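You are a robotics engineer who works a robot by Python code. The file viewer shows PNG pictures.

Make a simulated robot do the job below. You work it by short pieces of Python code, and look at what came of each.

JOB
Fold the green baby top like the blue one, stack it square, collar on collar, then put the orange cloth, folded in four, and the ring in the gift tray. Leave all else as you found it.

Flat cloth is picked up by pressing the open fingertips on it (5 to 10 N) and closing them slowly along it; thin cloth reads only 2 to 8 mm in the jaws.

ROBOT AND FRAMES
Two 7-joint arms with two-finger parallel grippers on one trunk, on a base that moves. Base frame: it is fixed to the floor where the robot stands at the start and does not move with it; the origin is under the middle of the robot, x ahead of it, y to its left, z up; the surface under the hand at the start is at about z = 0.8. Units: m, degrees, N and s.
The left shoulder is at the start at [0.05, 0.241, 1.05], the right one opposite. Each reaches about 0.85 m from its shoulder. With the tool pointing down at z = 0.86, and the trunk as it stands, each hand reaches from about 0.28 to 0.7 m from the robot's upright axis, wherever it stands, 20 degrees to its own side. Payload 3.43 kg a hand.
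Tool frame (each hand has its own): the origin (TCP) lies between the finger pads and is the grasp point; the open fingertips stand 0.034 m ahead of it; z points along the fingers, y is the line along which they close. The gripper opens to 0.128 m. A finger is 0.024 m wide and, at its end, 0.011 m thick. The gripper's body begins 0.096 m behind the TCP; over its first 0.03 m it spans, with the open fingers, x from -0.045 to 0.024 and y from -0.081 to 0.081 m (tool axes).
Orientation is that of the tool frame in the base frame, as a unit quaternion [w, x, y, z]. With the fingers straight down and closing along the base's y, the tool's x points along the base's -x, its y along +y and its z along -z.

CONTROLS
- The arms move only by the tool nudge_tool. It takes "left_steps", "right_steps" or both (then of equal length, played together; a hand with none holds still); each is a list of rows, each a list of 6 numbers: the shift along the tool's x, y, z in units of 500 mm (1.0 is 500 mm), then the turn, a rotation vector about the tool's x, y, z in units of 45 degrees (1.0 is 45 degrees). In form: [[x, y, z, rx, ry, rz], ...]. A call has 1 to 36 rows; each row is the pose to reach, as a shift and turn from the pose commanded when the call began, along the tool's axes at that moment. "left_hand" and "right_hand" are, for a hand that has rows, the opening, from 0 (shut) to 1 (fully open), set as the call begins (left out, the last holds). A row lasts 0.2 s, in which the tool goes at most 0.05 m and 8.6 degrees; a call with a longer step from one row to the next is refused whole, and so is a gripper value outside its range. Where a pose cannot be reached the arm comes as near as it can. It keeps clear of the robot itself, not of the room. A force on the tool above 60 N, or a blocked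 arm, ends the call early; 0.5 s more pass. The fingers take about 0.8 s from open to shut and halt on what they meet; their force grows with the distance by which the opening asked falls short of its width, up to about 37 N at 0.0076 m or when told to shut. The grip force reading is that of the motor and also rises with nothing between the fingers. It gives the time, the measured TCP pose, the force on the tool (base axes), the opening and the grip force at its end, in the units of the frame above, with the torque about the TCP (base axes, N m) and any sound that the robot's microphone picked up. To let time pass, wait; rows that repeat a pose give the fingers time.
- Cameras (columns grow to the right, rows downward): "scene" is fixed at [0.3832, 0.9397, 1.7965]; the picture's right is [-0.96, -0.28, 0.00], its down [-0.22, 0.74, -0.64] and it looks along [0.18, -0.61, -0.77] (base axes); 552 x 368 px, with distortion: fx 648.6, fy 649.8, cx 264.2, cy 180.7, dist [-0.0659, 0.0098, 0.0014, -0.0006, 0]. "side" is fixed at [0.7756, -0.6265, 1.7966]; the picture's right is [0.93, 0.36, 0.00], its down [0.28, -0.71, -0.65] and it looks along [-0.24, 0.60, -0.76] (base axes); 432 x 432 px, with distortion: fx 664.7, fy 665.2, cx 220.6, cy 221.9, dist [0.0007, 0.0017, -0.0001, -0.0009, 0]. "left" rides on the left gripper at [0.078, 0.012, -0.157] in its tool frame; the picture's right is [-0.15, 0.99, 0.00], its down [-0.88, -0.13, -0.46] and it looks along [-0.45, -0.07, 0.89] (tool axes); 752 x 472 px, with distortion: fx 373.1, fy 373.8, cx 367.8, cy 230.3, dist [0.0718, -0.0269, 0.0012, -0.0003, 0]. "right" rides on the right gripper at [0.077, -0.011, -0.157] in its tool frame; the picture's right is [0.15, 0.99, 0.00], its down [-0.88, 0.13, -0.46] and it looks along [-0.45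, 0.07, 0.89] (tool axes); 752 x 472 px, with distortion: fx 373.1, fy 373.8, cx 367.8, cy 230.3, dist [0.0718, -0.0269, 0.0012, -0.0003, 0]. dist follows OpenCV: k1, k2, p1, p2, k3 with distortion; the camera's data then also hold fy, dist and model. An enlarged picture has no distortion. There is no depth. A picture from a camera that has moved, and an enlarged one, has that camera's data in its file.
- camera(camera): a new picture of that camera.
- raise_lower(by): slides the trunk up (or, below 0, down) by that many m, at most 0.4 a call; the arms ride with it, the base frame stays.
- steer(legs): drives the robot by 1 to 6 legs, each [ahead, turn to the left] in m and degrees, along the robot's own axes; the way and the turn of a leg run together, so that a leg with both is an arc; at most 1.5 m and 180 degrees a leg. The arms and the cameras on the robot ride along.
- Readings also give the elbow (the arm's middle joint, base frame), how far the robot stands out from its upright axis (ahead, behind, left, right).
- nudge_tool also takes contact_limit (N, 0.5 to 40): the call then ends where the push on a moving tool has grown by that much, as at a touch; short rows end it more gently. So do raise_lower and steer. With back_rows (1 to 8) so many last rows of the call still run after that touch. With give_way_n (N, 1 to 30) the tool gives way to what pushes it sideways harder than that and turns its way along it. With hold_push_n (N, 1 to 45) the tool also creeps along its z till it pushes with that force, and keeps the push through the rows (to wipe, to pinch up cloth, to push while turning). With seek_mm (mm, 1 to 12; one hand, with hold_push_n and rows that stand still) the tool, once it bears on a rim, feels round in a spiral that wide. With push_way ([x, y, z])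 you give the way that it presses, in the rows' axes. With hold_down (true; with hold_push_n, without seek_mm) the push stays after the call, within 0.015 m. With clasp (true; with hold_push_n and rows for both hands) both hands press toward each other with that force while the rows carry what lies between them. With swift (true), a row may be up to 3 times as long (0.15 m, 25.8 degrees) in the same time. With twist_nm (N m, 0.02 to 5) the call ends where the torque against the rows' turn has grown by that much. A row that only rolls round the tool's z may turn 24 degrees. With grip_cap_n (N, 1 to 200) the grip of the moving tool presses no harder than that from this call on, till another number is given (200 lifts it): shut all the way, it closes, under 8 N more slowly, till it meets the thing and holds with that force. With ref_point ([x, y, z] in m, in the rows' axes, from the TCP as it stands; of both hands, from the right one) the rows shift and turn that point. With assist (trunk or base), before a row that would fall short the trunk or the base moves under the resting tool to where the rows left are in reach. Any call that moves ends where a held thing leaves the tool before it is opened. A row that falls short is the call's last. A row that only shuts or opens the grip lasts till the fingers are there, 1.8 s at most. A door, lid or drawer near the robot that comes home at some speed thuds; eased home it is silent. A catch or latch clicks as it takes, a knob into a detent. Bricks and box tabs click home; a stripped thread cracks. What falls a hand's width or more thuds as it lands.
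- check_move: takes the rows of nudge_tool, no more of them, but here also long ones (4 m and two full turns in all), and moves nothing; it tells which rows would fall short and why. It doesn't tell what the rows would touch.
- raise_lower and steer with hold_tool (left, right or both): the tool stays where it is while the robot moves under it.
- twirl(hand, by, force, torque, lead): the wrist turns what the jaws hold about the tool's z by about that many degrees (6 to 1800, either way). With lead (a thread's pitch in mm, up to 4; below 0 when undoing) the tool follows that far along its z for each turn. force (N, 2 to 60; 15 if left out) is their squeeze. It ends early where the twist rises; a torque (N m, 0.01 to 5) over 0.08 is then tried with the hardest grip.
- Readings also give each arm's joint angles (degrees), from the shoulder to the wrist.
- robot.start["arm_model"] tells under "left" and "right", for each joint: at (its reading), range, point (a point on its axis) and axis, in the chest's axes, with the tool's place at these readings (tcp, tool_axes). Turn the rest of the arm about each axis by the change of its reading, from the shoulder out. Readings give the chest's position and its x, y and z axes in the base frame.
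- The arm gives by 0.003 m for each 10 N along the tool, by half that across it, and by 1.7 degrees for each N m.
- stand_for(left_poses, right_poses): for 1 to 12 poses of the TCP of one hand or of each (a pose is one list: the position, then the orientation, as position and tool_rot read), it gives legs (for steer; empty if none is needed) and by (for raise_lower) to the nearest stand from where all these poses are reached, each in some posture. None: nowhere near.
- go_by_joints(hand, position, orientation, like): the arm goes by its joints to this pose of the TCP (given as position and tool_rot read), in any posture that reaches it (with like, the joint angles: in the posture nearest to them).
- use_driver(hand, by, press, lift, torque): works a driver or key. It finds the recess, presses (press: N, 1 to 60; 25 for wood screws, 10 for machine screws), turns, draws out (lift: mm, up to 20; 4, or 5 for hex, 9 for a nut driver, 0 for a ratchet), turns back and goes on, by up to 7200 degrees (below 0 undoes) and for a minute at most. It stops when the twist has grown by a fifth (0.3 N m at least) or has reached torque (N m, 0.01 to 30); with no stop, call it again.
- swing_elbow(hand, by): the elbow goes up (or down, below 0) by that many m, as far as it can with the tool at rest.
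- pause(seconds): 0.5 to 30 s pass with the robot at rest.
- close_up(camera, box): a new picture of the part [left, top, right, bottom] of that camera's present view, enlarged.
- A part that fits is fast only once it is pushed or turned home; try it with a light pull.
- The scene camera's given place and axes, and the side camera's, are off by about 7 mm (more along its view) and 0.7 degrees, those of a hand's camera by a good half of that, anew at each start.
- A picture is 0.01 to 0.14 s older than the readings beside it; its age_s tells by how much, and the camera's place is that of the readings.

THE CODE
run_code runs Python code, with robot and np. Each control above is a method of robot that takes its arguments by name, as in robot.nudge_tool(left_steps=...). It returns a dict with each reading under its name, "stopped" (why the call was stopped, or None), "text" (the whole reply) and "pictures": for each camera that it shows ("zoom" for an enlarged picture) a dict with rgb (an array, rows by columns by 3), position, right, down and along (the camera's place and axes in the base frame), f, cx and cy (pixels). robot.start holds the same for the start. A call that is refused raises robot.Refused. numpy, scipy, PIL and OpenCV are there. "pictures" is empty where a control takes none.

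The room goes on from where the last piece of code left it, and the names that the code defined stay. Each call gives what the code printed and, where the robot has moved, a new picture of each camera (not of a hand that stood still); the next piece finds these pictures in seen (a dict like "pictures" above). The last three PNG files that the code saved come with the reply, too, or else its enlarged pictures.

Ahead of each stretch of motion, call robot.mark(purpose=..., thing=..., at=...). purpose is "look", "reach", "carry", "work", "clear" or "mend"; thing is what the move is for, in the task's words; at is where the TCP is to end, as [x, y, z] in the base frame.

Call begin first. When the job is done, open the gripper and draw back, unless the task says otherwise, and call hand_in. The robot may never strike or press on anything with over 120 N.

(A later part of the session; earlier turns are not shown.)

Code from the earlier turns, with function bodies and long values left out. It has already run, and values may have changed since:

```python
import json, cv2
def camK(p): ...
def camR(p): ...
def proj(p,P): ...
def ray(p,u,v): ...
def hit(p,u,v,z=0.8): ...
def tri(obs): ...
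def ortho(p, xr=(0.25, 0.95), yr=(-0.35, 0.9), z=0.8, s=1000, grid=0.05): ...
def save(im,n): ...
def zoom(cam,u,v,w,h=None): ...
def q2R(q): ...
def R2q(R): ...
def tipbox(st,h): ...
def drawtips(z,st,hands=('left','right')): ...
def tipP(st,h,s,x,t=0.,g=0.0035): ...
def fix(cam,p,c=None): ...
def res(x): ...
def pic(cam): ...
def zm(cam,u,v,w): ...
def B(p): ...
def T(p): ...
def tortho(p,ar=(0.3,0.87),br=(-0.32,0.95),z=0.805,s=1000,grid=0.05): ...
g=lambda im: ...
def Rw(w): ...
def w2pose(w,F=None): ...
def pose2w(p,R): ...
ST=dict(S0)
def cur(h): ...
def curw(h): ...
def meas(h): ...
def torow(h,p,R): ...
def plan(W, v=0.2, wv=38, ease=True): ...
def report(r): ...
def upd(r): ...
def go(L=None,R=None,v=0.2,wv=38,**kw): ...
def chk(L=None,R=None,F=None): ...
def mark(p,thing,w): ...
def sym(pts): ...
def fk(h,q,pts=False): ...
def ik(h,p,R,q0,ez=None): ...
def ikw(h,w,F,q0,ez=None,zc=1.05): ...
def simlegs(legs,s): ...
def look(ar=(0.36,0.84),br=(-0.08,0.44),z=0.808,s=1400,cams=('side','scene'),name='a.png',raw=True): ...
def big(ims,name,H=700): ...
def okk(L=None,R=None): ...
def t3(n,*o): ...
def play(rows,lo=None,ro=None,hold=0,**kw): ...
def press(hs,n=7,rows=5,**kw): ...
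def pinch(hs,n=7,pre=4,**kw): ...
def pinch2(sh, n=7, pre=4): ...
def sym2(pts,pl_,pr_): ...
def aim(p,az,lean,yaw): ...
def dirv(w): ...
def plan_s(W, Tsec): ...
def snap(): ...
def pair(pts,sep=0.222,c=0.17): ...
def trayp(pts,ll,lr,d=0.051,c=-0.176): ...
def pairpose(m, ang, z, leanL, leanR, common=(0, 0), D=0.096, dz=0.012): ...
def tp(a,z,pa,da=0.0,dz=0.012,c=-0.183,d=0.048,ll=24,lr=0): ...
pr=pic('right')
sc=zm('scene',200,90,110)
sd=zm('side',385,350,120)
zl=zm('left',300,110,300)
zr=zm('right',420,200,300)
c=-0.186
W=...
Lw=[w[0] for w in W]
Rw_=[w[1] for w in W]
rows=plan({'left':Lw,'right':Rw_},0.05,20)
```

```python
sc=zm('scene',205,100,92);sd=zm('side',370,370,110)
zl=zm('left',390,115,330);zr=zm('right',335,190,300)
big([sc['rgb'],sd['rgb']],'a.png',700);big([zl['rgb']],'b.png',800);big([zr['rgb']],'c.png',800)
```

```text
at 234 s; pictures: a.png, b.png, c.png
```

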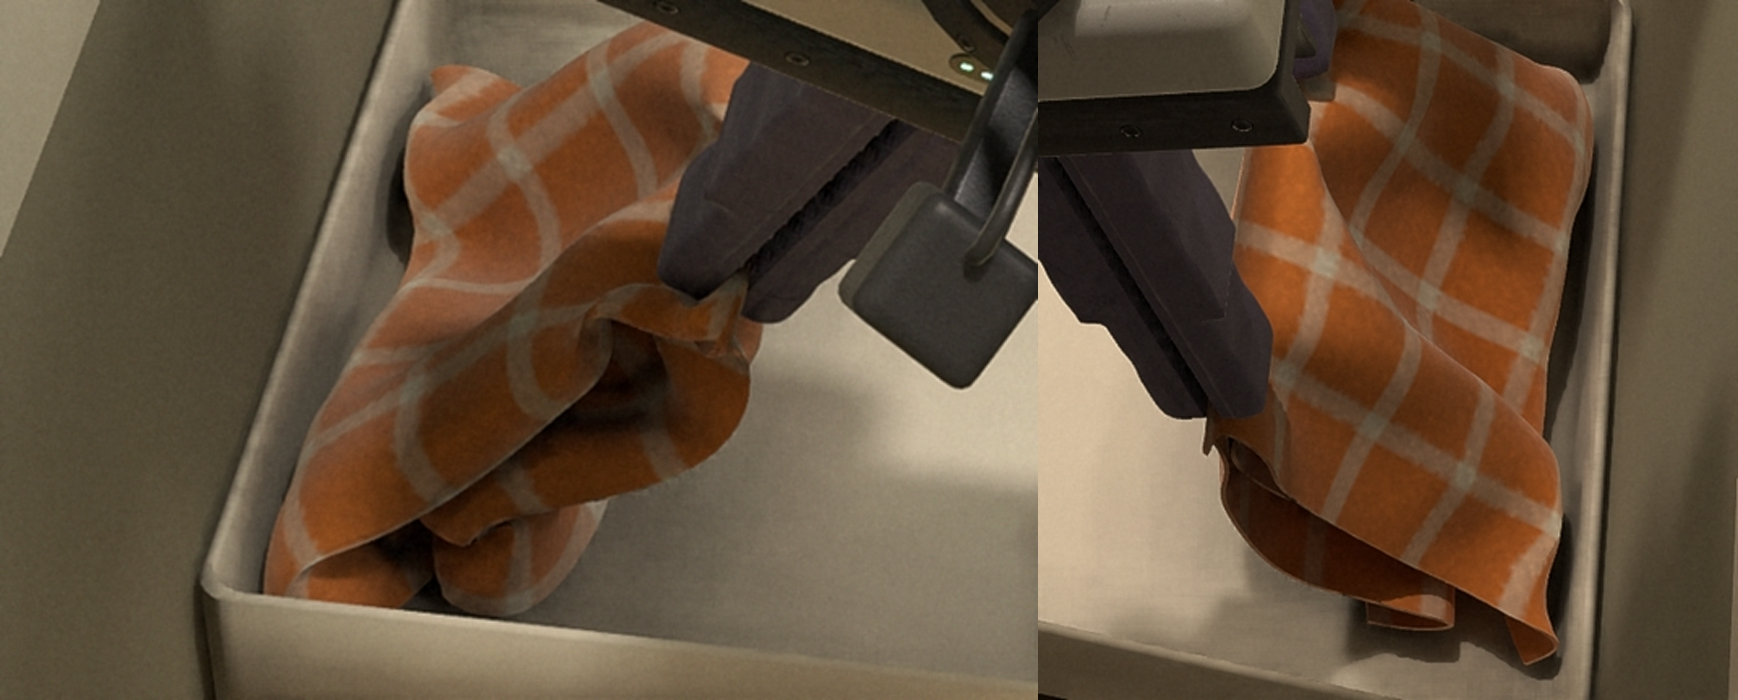

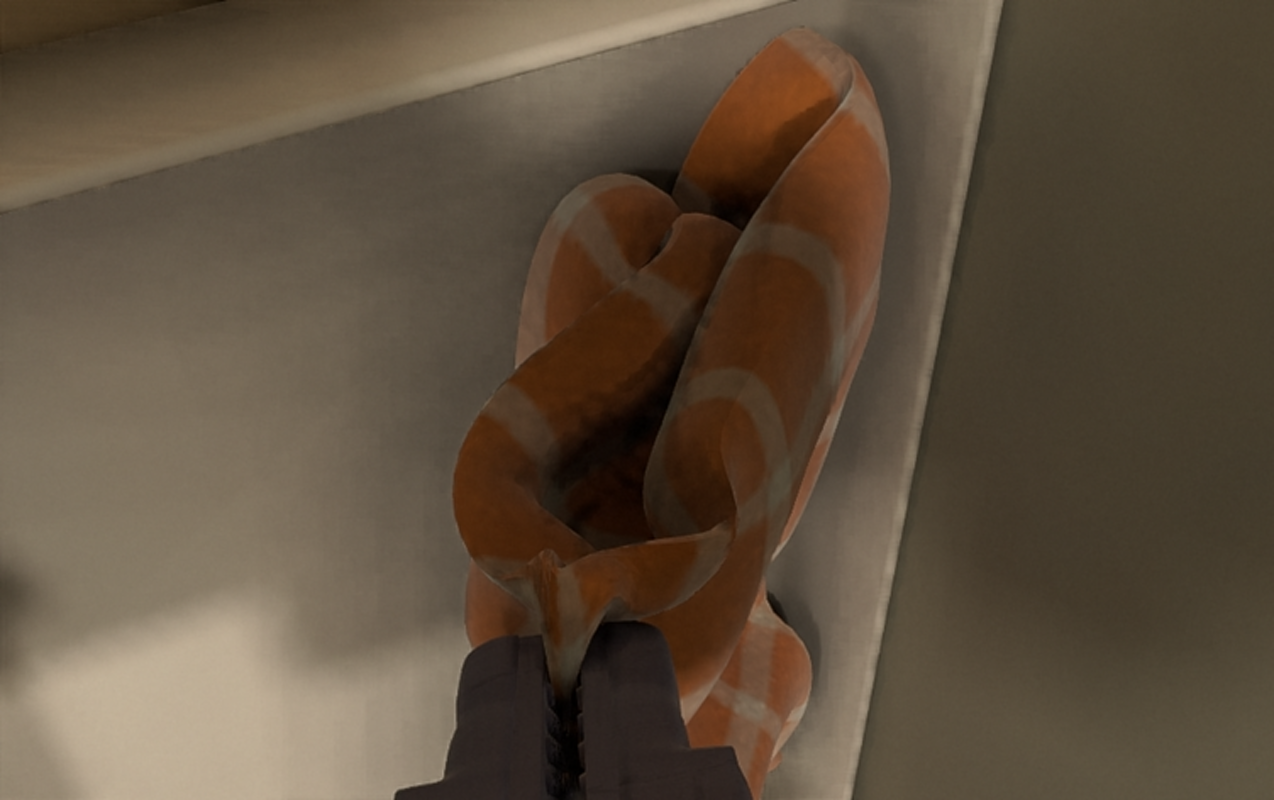

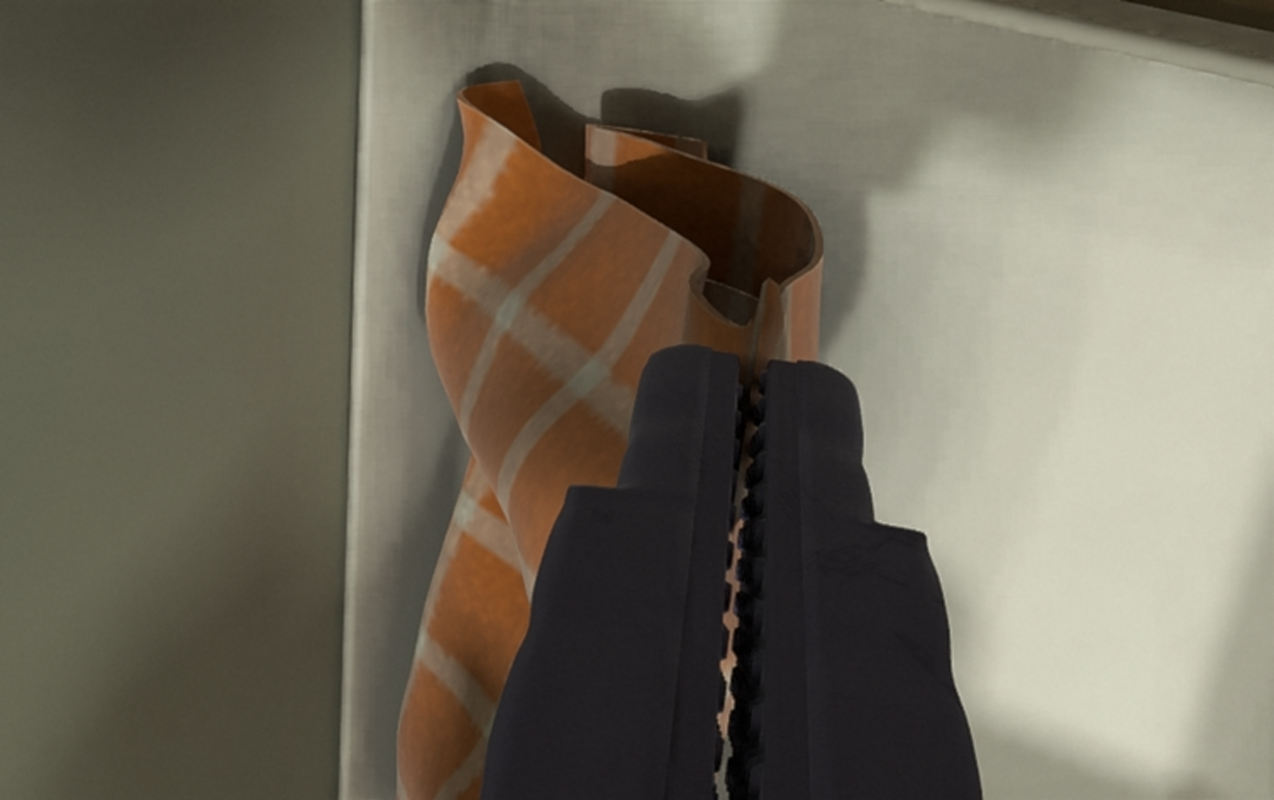

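```python
W=[tp(0.715,0.881,30,c=c,dz=0.008,da=-0.006),tp(0.682,0.878,33,c=c,dz=0.007,da=-0.008)]
Lw=[w[0] for w in W];Rw_=[w[1] for w in W]
rows=plan({'left':Lw,'right':Rw_},0.06,20)
print(len(rows['left']))
if okk(rows['left'],rows['right']):
    mark('work','orange cloth',Lw[-1])
    play(rows)
    sc=zm('scene',220,100,110);sd=zm('side',350,365,140)
    zl=zm('left',400,130,400);zr=zm('right',320,190,380)
    big([sc['rgb'],sd['rgb']],'a.png',700);big([zl['rgb'],zr['rgb']],'b.png',560)
```

```text
8
every row is in reach
t=235.7 stop=None
 left w=[0.682, -0.138, 0.879, -90.423, 32.694, -24.031] F=[-1.8, -3.3, 2.1] open=0.0031 g=31.7 j=[105, -3, -102, 77, 70, -61, 14]
 right w=[0.674, -0.234, 0.886, 90.416, 32.677, 0.163] F=[0.9, 2.2, 0.8] open=0.0020 g=36.8 j=[100, 54, -92, 99, 79, -67, -56] 
  left joints allow a turn about the tool's z of: [190.0, -190.0] | right joints allow a turn about the tool's z of: [230.0, -110.0]
at 236 s; pictures: scene, right, left, side, a.png, b.png
```

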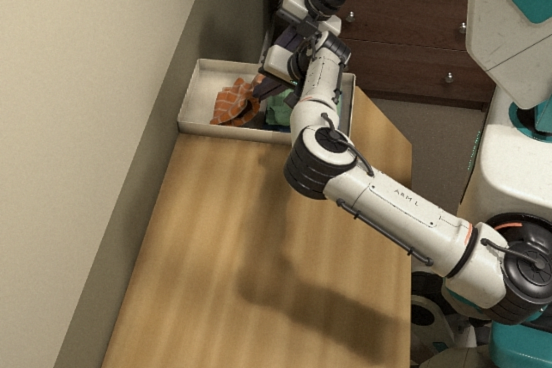

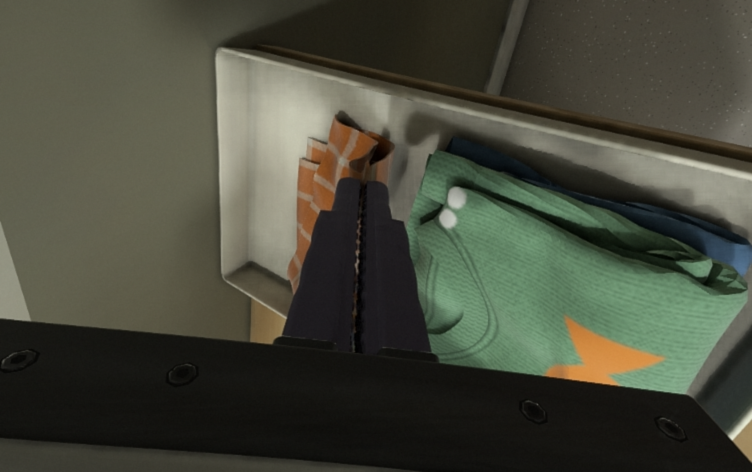

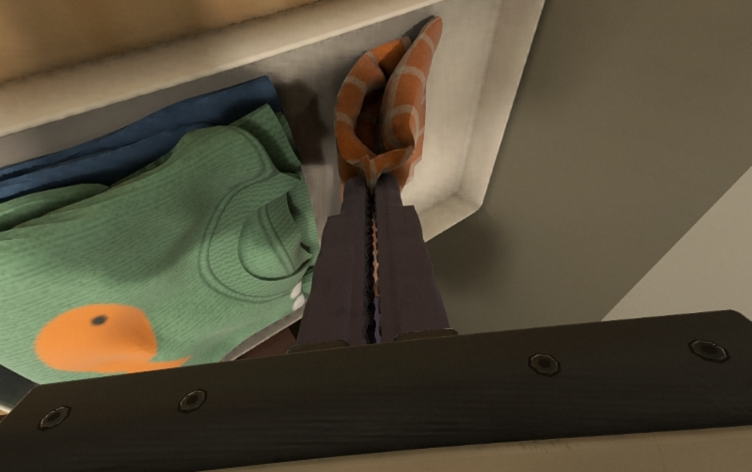

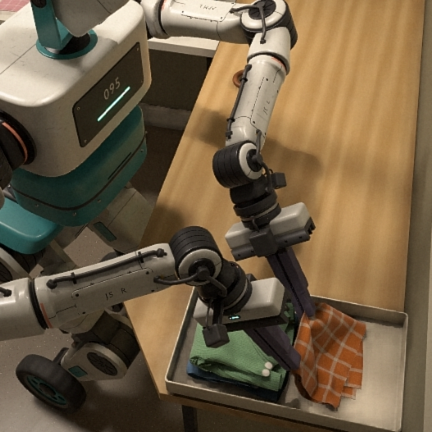

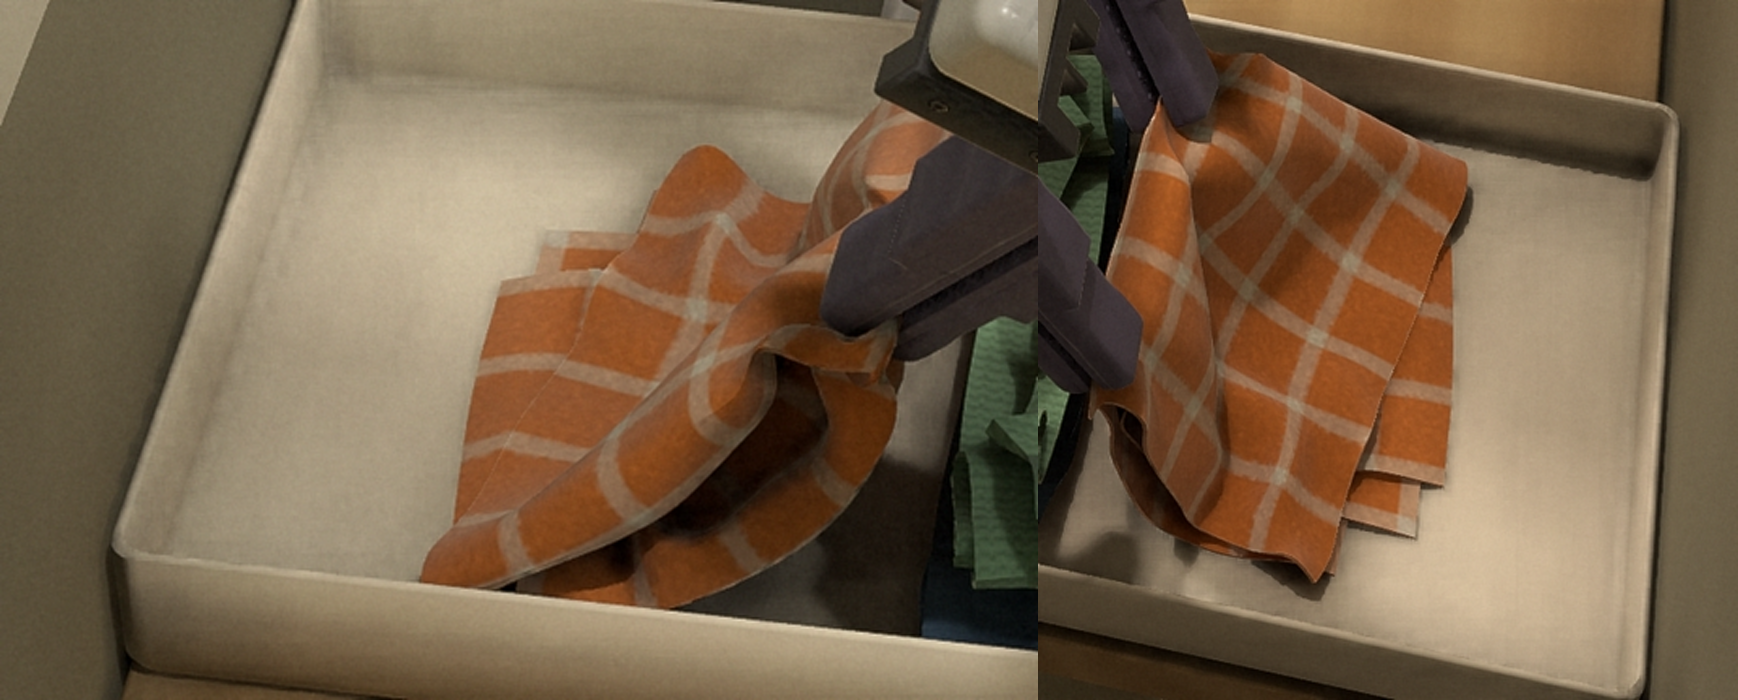

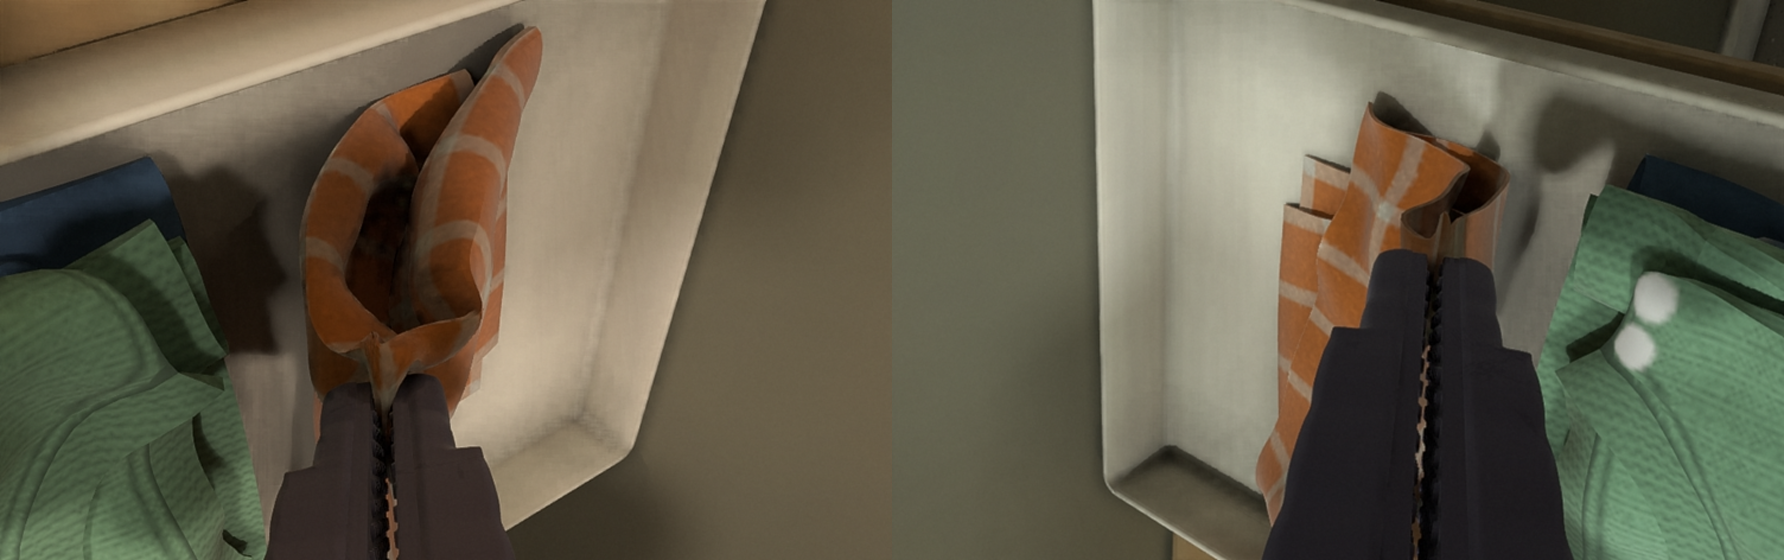

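```python
c=-0.188
W=[tp(0.686,0.857,37,c=c,dz=0.005,da=-0.006),tp(0.700,0.836,35,c=c,dz=0.003,da=-0.005)]
Lw=[w[0] for w in W];Rw_=[w[1] for w in W]
rows=plan({'left':Lw,'right':Rw_},0.05,20)
print(len(rows['left']))
if okk(rows['left'],rows['right']):
    mark('carry','orange cloth',Lw[-1])
    play(rows)
    sc=zm('scene',220,100,110);sd=zm('side',350,365,140)
    zl=zm('left',400,130,400);zr=zm('right',320,190,380)
    big([sc['rgb'],sd['rgb']],'a.png',700);big([zl['rgb'],zr['rgb']],'b.png',560)
```

```text
7
every row is in reach
t=237.5 stop=None
 left w=[0.7, -0.14, 0.836, -89.669, 35.454, -23.553] F=[-0.5, -1.6, 1.2] open=0.0031 g=31.7 j=[100, -5, -106, 75, 63, -58, 18]
 right w=[0.695, -0.236, 0.839, 89.802, 35.257, -0.029] F=[-0.2, 1.0, 1.0] open=0.0020 g=36.9 j=[95, 52, -96, 98, 73, -58, -53] 
  left joints allow a turn about the tool's z of: [190.0, -190.0] | right joints allow a turn about the tool's z of: [230.0, -120.0]
at 238 s; pictures: scene, right, left, side, a.png, b.png
```

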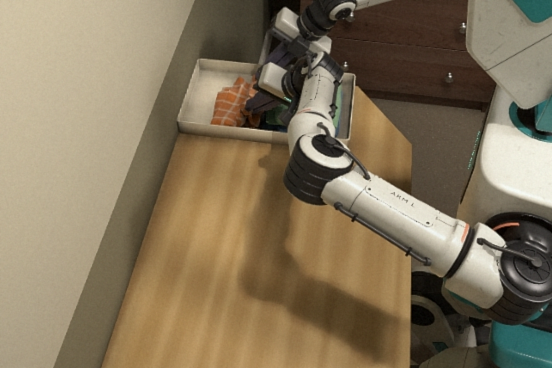

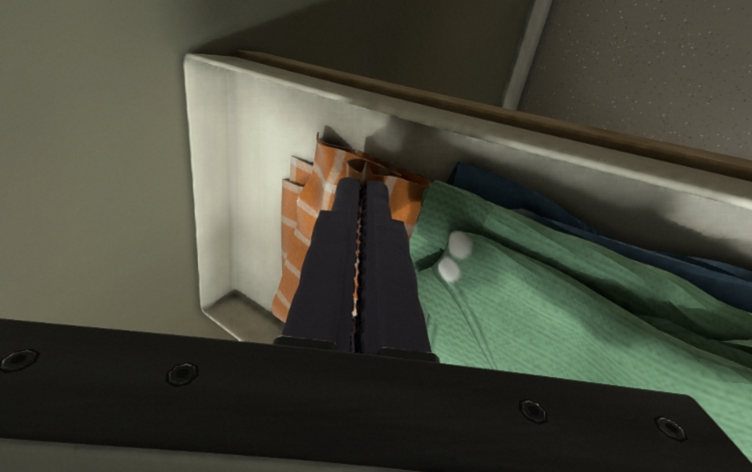

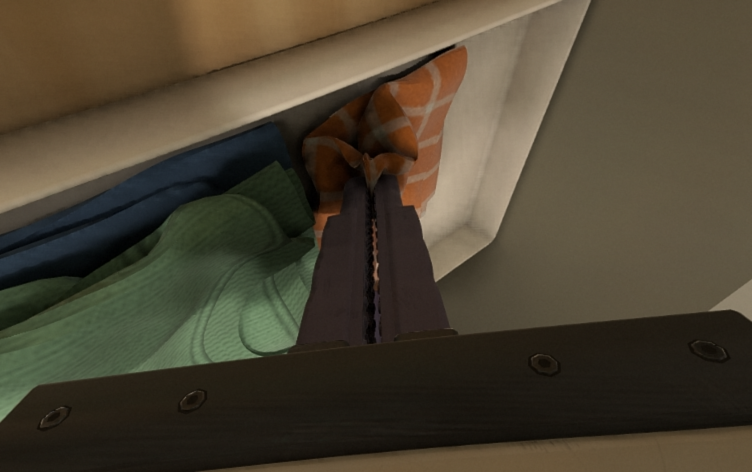

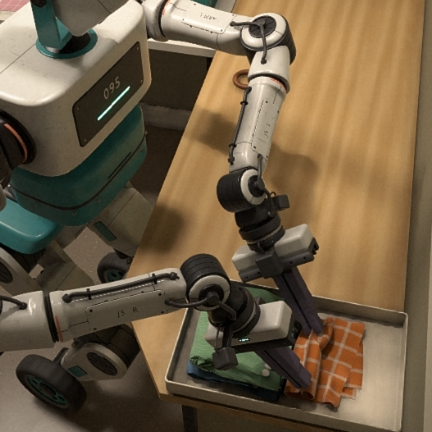

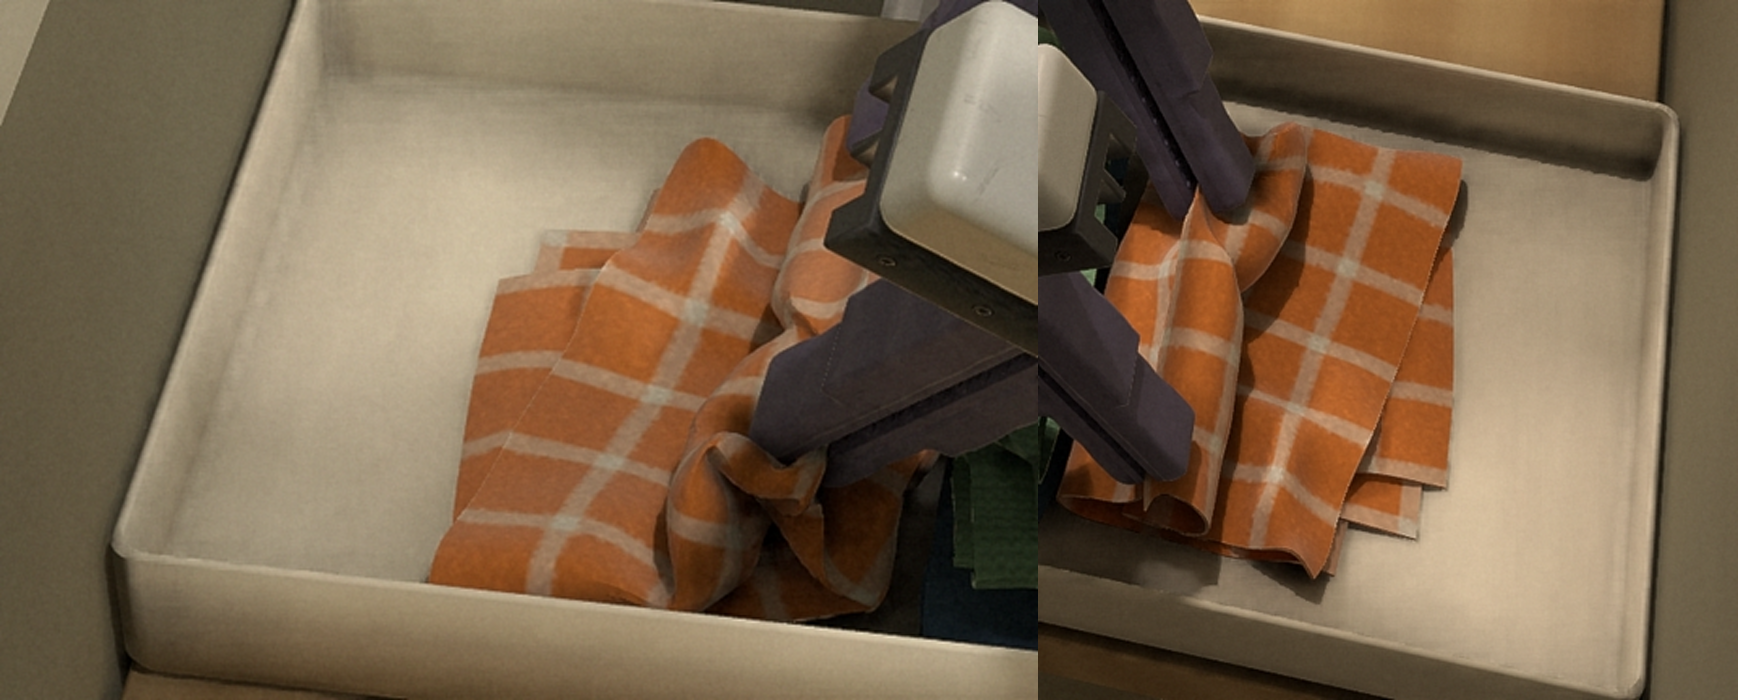

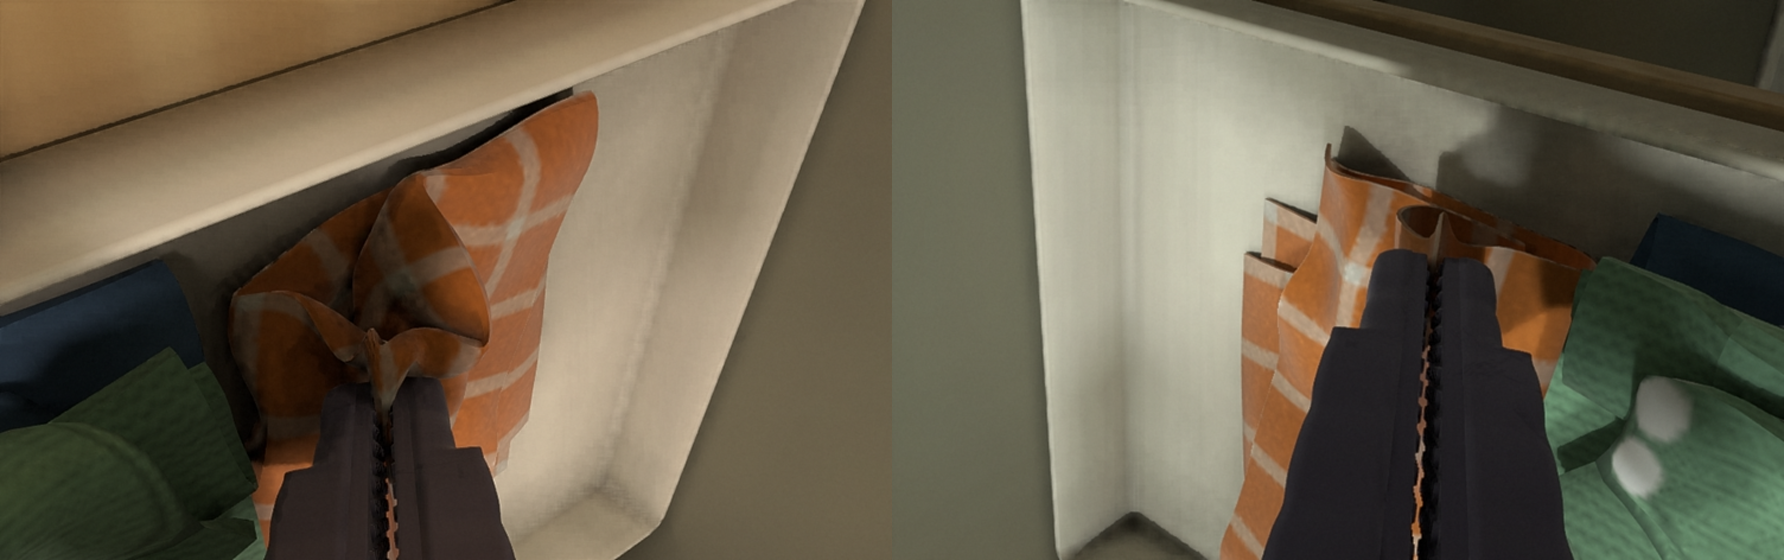

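```python
c=-0.187
W=[tp(0.70,0.885,33,c=c,dz=0.007,da=-0.003),tp(0.70,0.96,31,c=c,dz=0.011),tp(0.665,0.998,30,c=c,dz=0.011),tp(0.595,0.992,28,c=c,dz=0.011)]
Lw=[w[0] for w in W];Rw_=[w[1] for w in W]
rows=plan({'left':Lw,'right':Rw_},0.11,25)
print(len(rows['left']))
W2=[tp(0.61,0.972,28,c=c,dz=0.011),tp(0.65,0.962,28,c=c,dz=0.011),tp(0.70,0.925,27,c=c,dz=0.009),tp(0.745,0.865,25,c=c,dz=0.006),tp(0.775,0.825,23,c=c,dz=0.002),tp(0.808,0.813,23,c=c,dz=0.0,da=0.008)]
ok1=okk(rows['left'],rows['right'])
ok2=okk(Lw+[w[0] for w in W2],Rw_+[w[1] for w in W2])
```

```text
13
every row is in reach
left hand would fall short: row 10 (row 10: the arm would meet the robot's body; short by 0.004 m and 0.0 degrees; no clear posture reaches the last pose from here; it does with the base 0.1 m ahead and 0.0 to the left; it does with the tool turned by [-9.0, -12.0, 0.0] degrees about the base axes; with assist the robot looks for a place from which the rows are in reach)
at 238 s; pictures: scene, side
```

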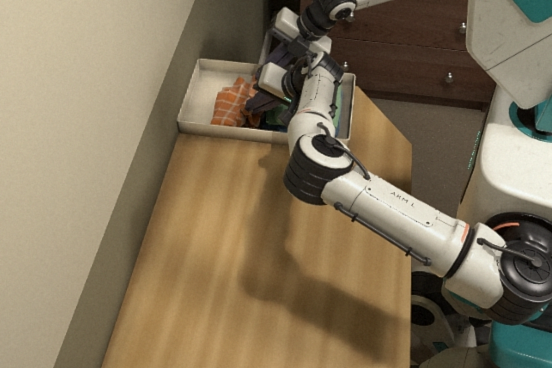

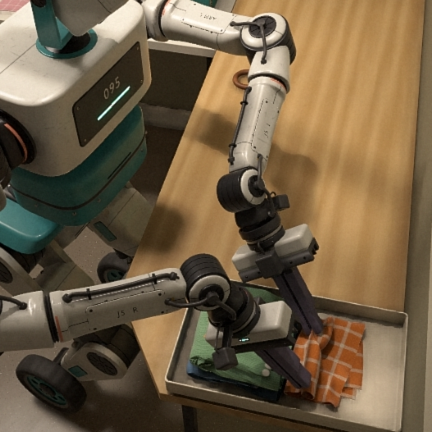

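```python
for ll,pa in ((24,27),(28,23),(28,26),(32,23),(30,25)):
    W2=[tp(0.70,0.925,27,c=c,dz=0.009,ll=ll),tp(0.775,0.825,pa,c=c,dz=0.002,ll=ll),tp(0.808,0.813,pa,c=c,dz=0.0,da=0.008,ll=ll),tp(0.825,0.813,pa+4,c=c,dz=0.0,da=0.0,ll=ll)]
    print(ll,pa);okk([w[0] for w in W2],[w[1] for w in W2])
print(ST['chest position'],ST['robot x, y, heading'])
```

```text
24 27
every row is in reach
28 23
every row is in reach
28 26
every row is in reach
32 23
every row is in reach
30 25
every row is in reach
[0.1187, 0.1706, 1.0516] [0.1184, 0.171, -6.2]
at 238 s; pictures: scene, side
```

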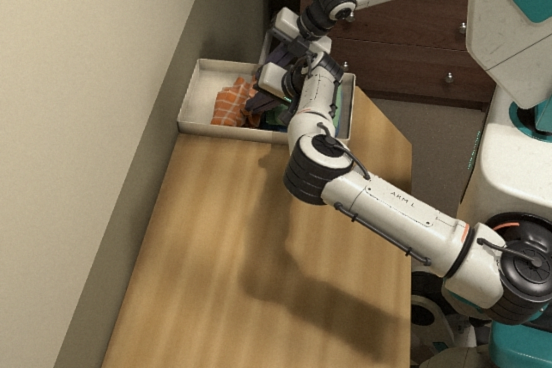

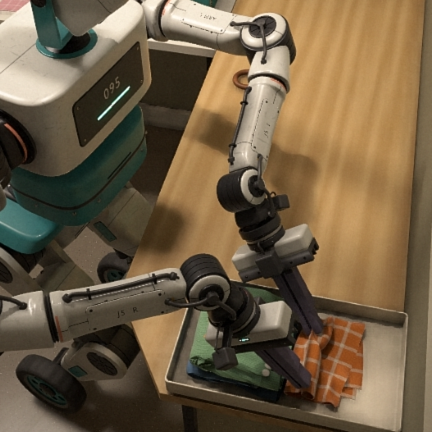

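```python
mark('mend','orange cloth',Lw[-1])
play(rows)
sc=zm('scene',280,80,130);sd=zm('side',270,330,180)
zl=zm('left',330,150,400);zr=zm('right',400,190,380)
big([sc['rgb'],sd['rgb']],'a.png',700);big([zl['rgb'],zr['rgb']],'b.png',560)
```

```text
t=240.6 stop=None
 left w=[0.596, -0.138, 0.993, -90.071, 27.765, -24.425] F=[0.0, -1.3, 0.9] open=0.0031 g=32.0 j=[117, -4, -90, 82, 84, -73, 14]
 right w=[0.595, -0.235, 1.003, 90.251, 28.315, -0.079] F=[0.4, 2.8, -1.0] open=0.0020 g=36.9 j=[115, 58, -86, 103, 94, -87, -58] 
  left joints allow a turn about the tool's z of: [180.0, -160.0] | right joints allow a turn about the tool's z of: [230.0, -110.0]
at 241 s; pictures: scene, right, left, side, a.png, b.png
```

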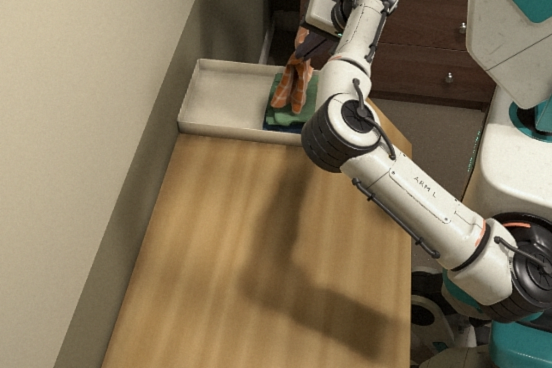

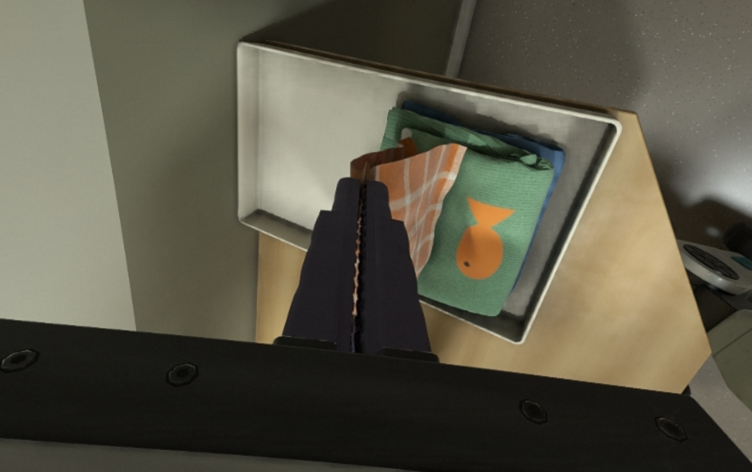

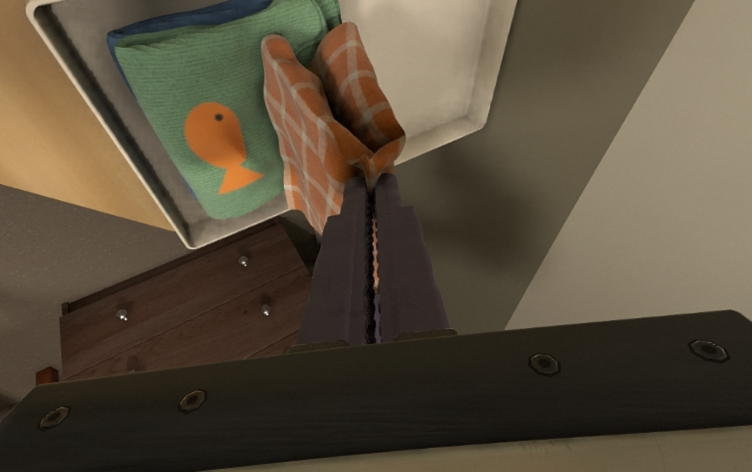

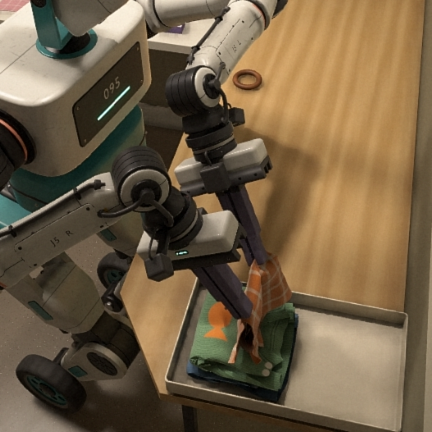

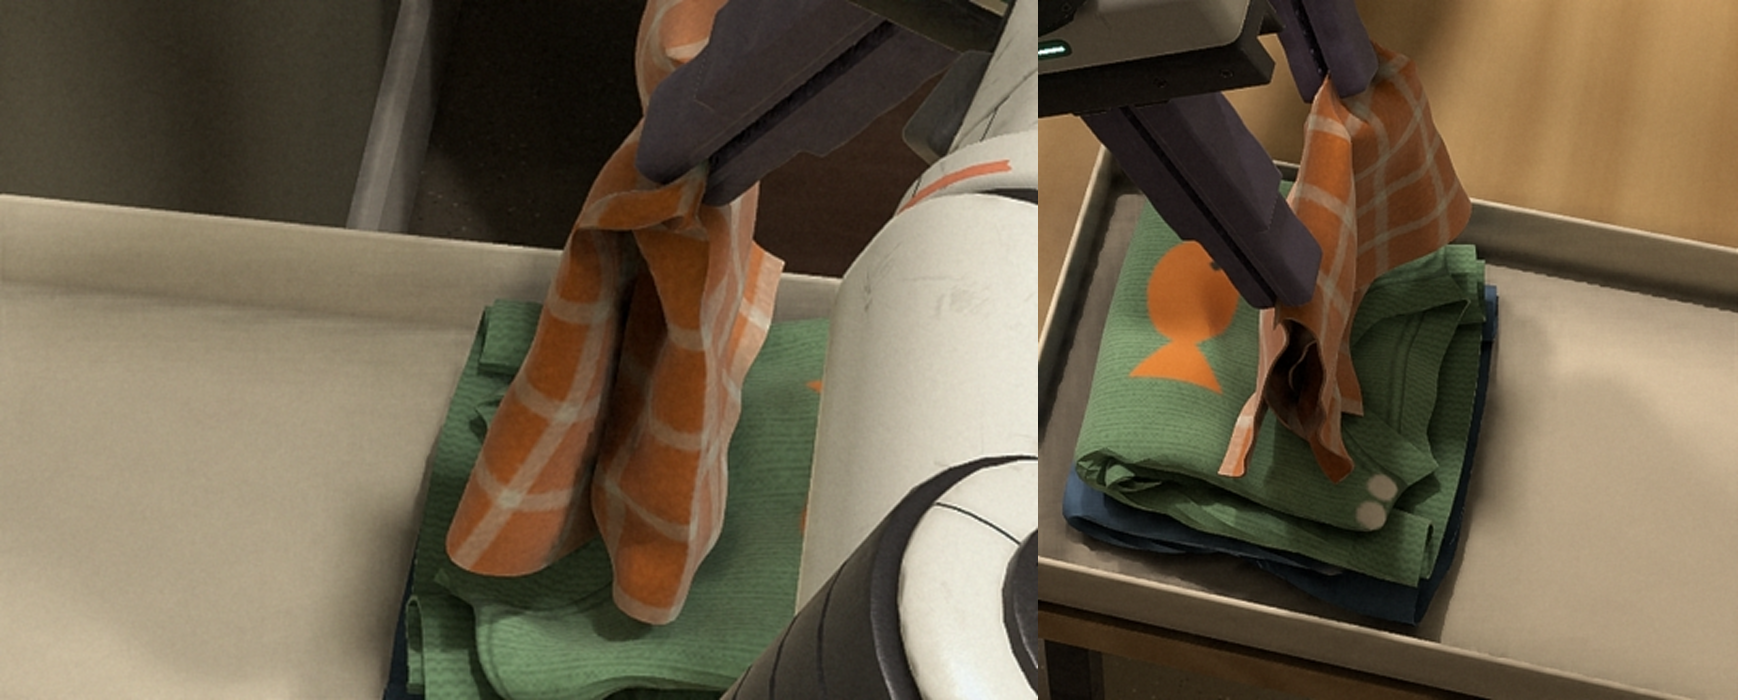

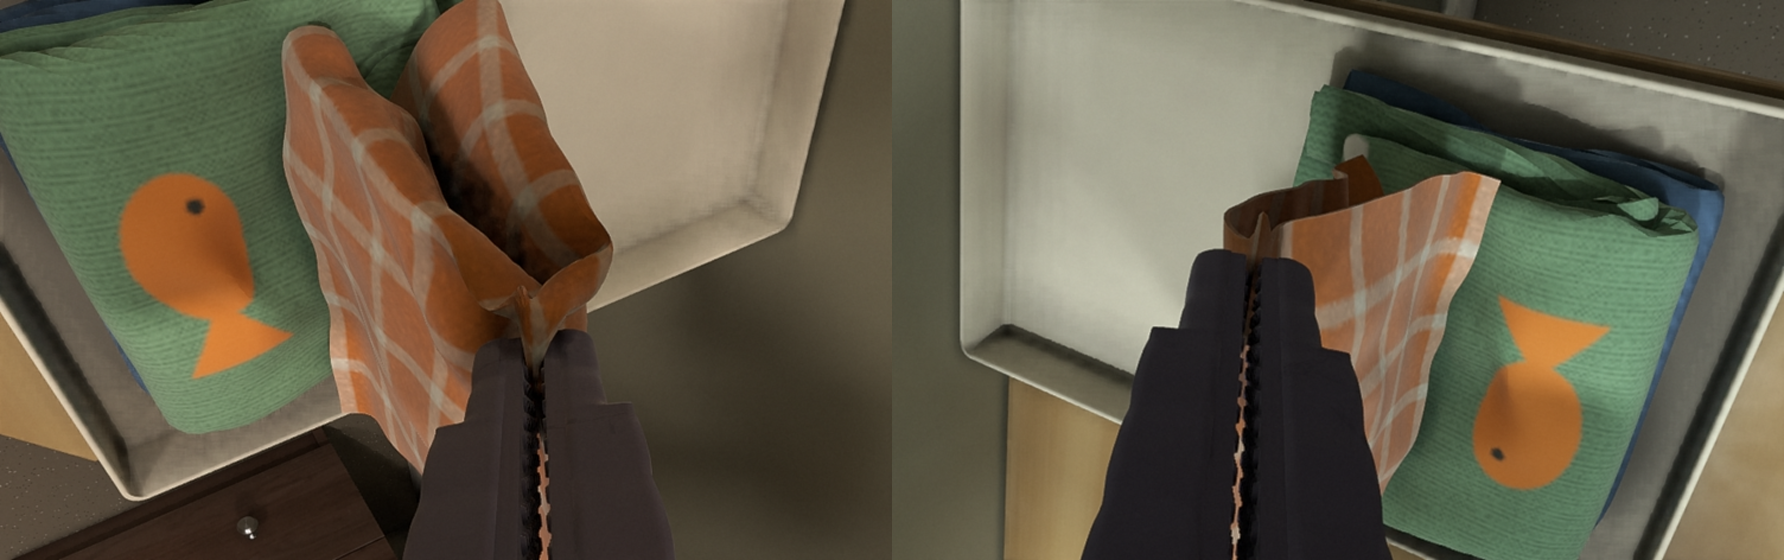

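```python
W=[tp(0.578,0.982,28,c=c,dz=0.011),tp(0.586,0.967,28,c=c,dz=0.010),tp(0.632,0.962,28,c=c,dz=0.010),tp(0.685,0.938,27,c=c,dz=0.009,ll=25)]
Lw=[w[0] for w in W];Rw_=[w[1] for w in W]
rows=plan({'left':Lw,'right':Rw_},0.06,25)
print(len(rows['left']))
if okk(rows['left'],rows['right']):
    mark('carry','orange cloth',tp(0.808,0.813,24,c=c,ll=28)[0])
    play(rows)
    sc=zm('scene',265,85,130);sd=zm('side',280,340,180)
    zl=zm('left',290,150,400);zr=zm('right',440,190,380)
    big([sc['rgb'],sd['rgb']],'a.png',700);big([zl['rgb'],zr['rgb']],'b.png',560)
```

```text
14
every row is in reach
t=244.6 stop=None
 left w=[0.685, -0.139, 0.937, -90.175, 26.776, -24.765] F=[-1.4, 0.9, 1.4] open=0.0031 g=32.5 j=[108, -3, -96, 70, 83, -64, 2]
 right w=[0.685, -0.235, 0.947, 89.639, 26.887, -0.208] F=[-1.7, 0.7, -0.3] open=0.0020 g=36.9 j=[108, 46, -92, 86, 89, -78, -63] 
  left joints allow a turn about the tool's z of: [170.0, -170.0] | right joints allow a turn about the tool's z of: [230.0, -100.0]
at 245 s; pictures: scene, right, left, side, a.png, b.png
```

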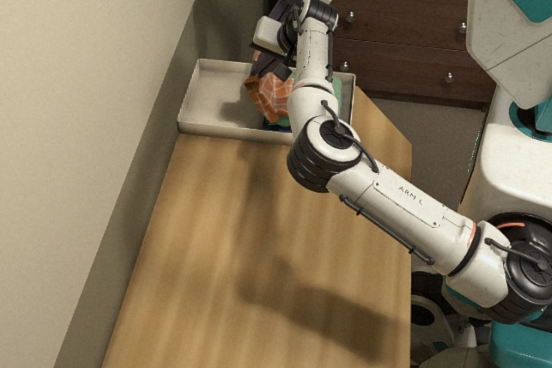

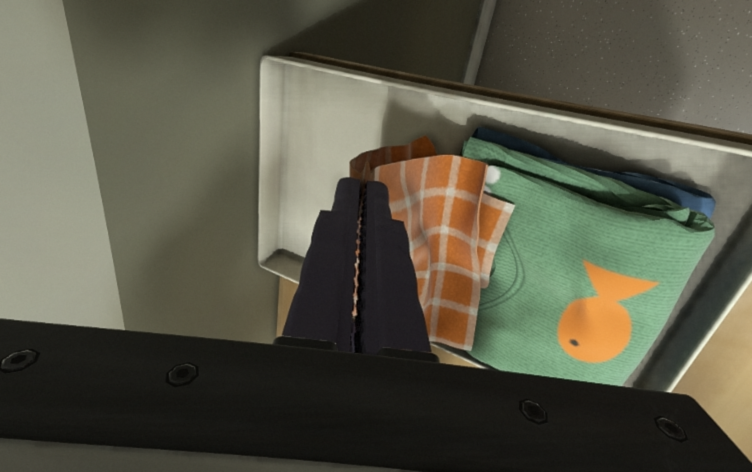

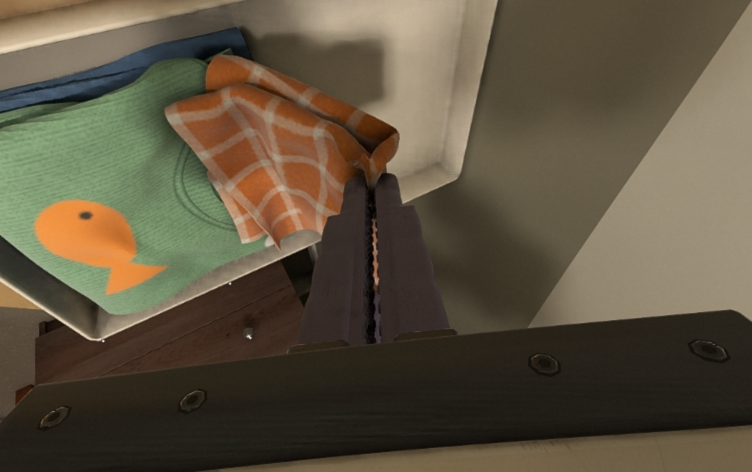

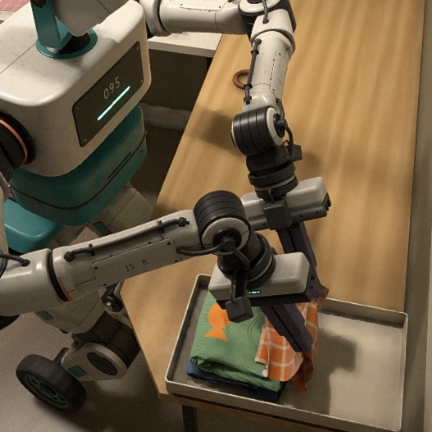

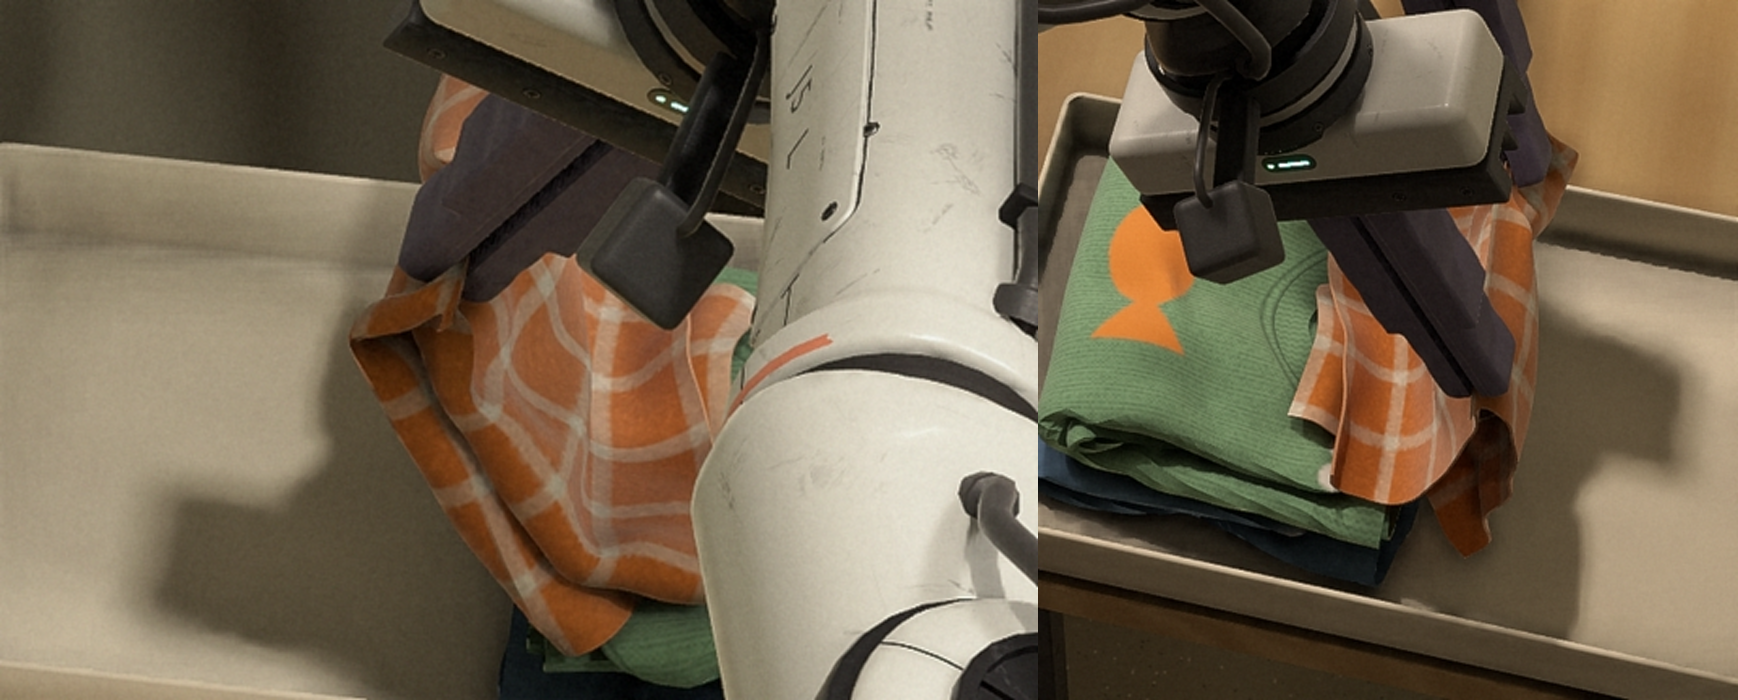

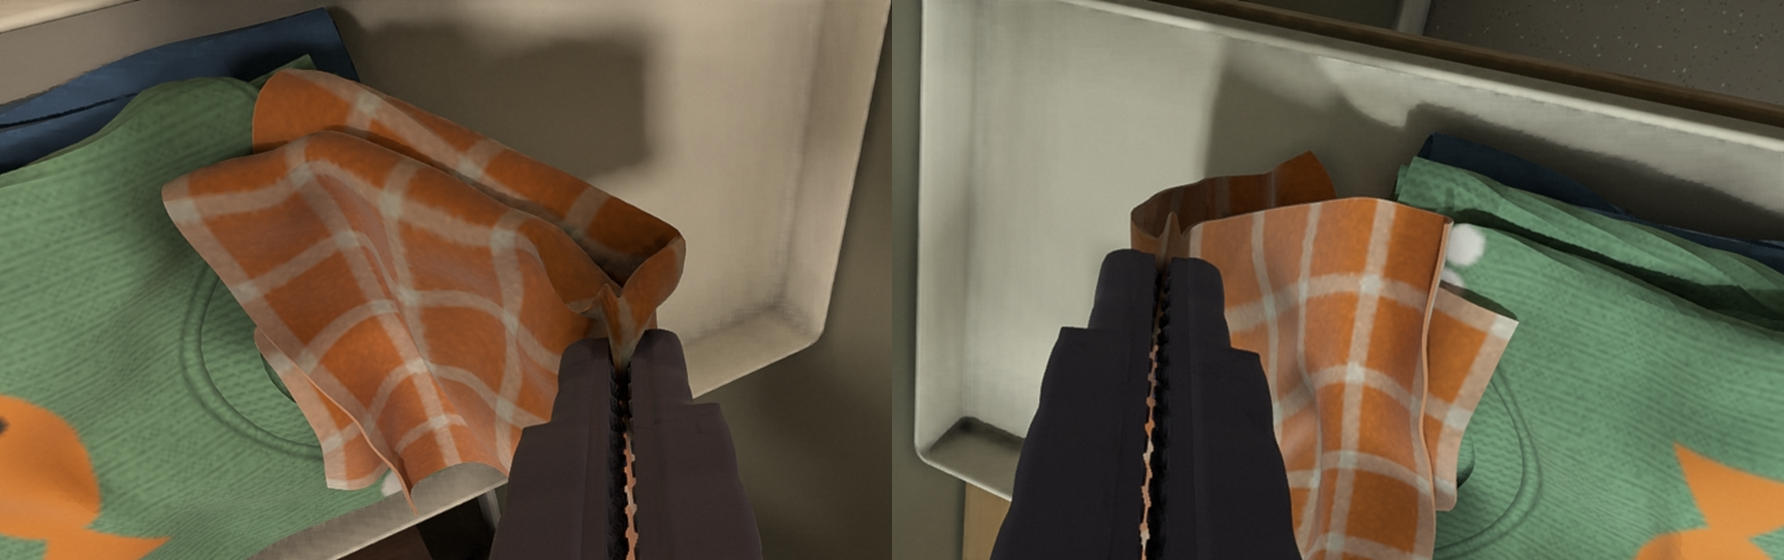

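```python
k=432/700;m=472/560;q=372/700
t3('far-right corner',(sd,430*k,555*k),(zr,418*m,152*m))
t3('near-right outer corner',(sd,296*k,487*k),(zr,560*m,218*m),(zl,412*m,512*m))
t3('near-right inner corner',(sd,251*k,415*k),(zr,626*m,322*m),(zl,328*m,488*m))
t3('far-left end',(sc,575*q,656*q),(zl,280*m,70*m))
print(T(hit(zl,163*m,195*m,0.858)))
```

```text
far-right corner [ 0.6922 -0.2517  0.8317] [0.0007, 0.0007]
near-right outer corner [ 0.636  -0.2492  0.8601] [0.0005, 0.0021, 0.002]
near-right inner corner [ 0.6117 -0.2221  0.8568] [0.0023, 0.0024, 0.001]
far-left end [ 0.6441 -0.0894  0.8448] [0.0008, 0.0008]
[ 0.6068 -0.1035  0.858 ]
at 245 s; pictures: none, as the robot has not moved
```

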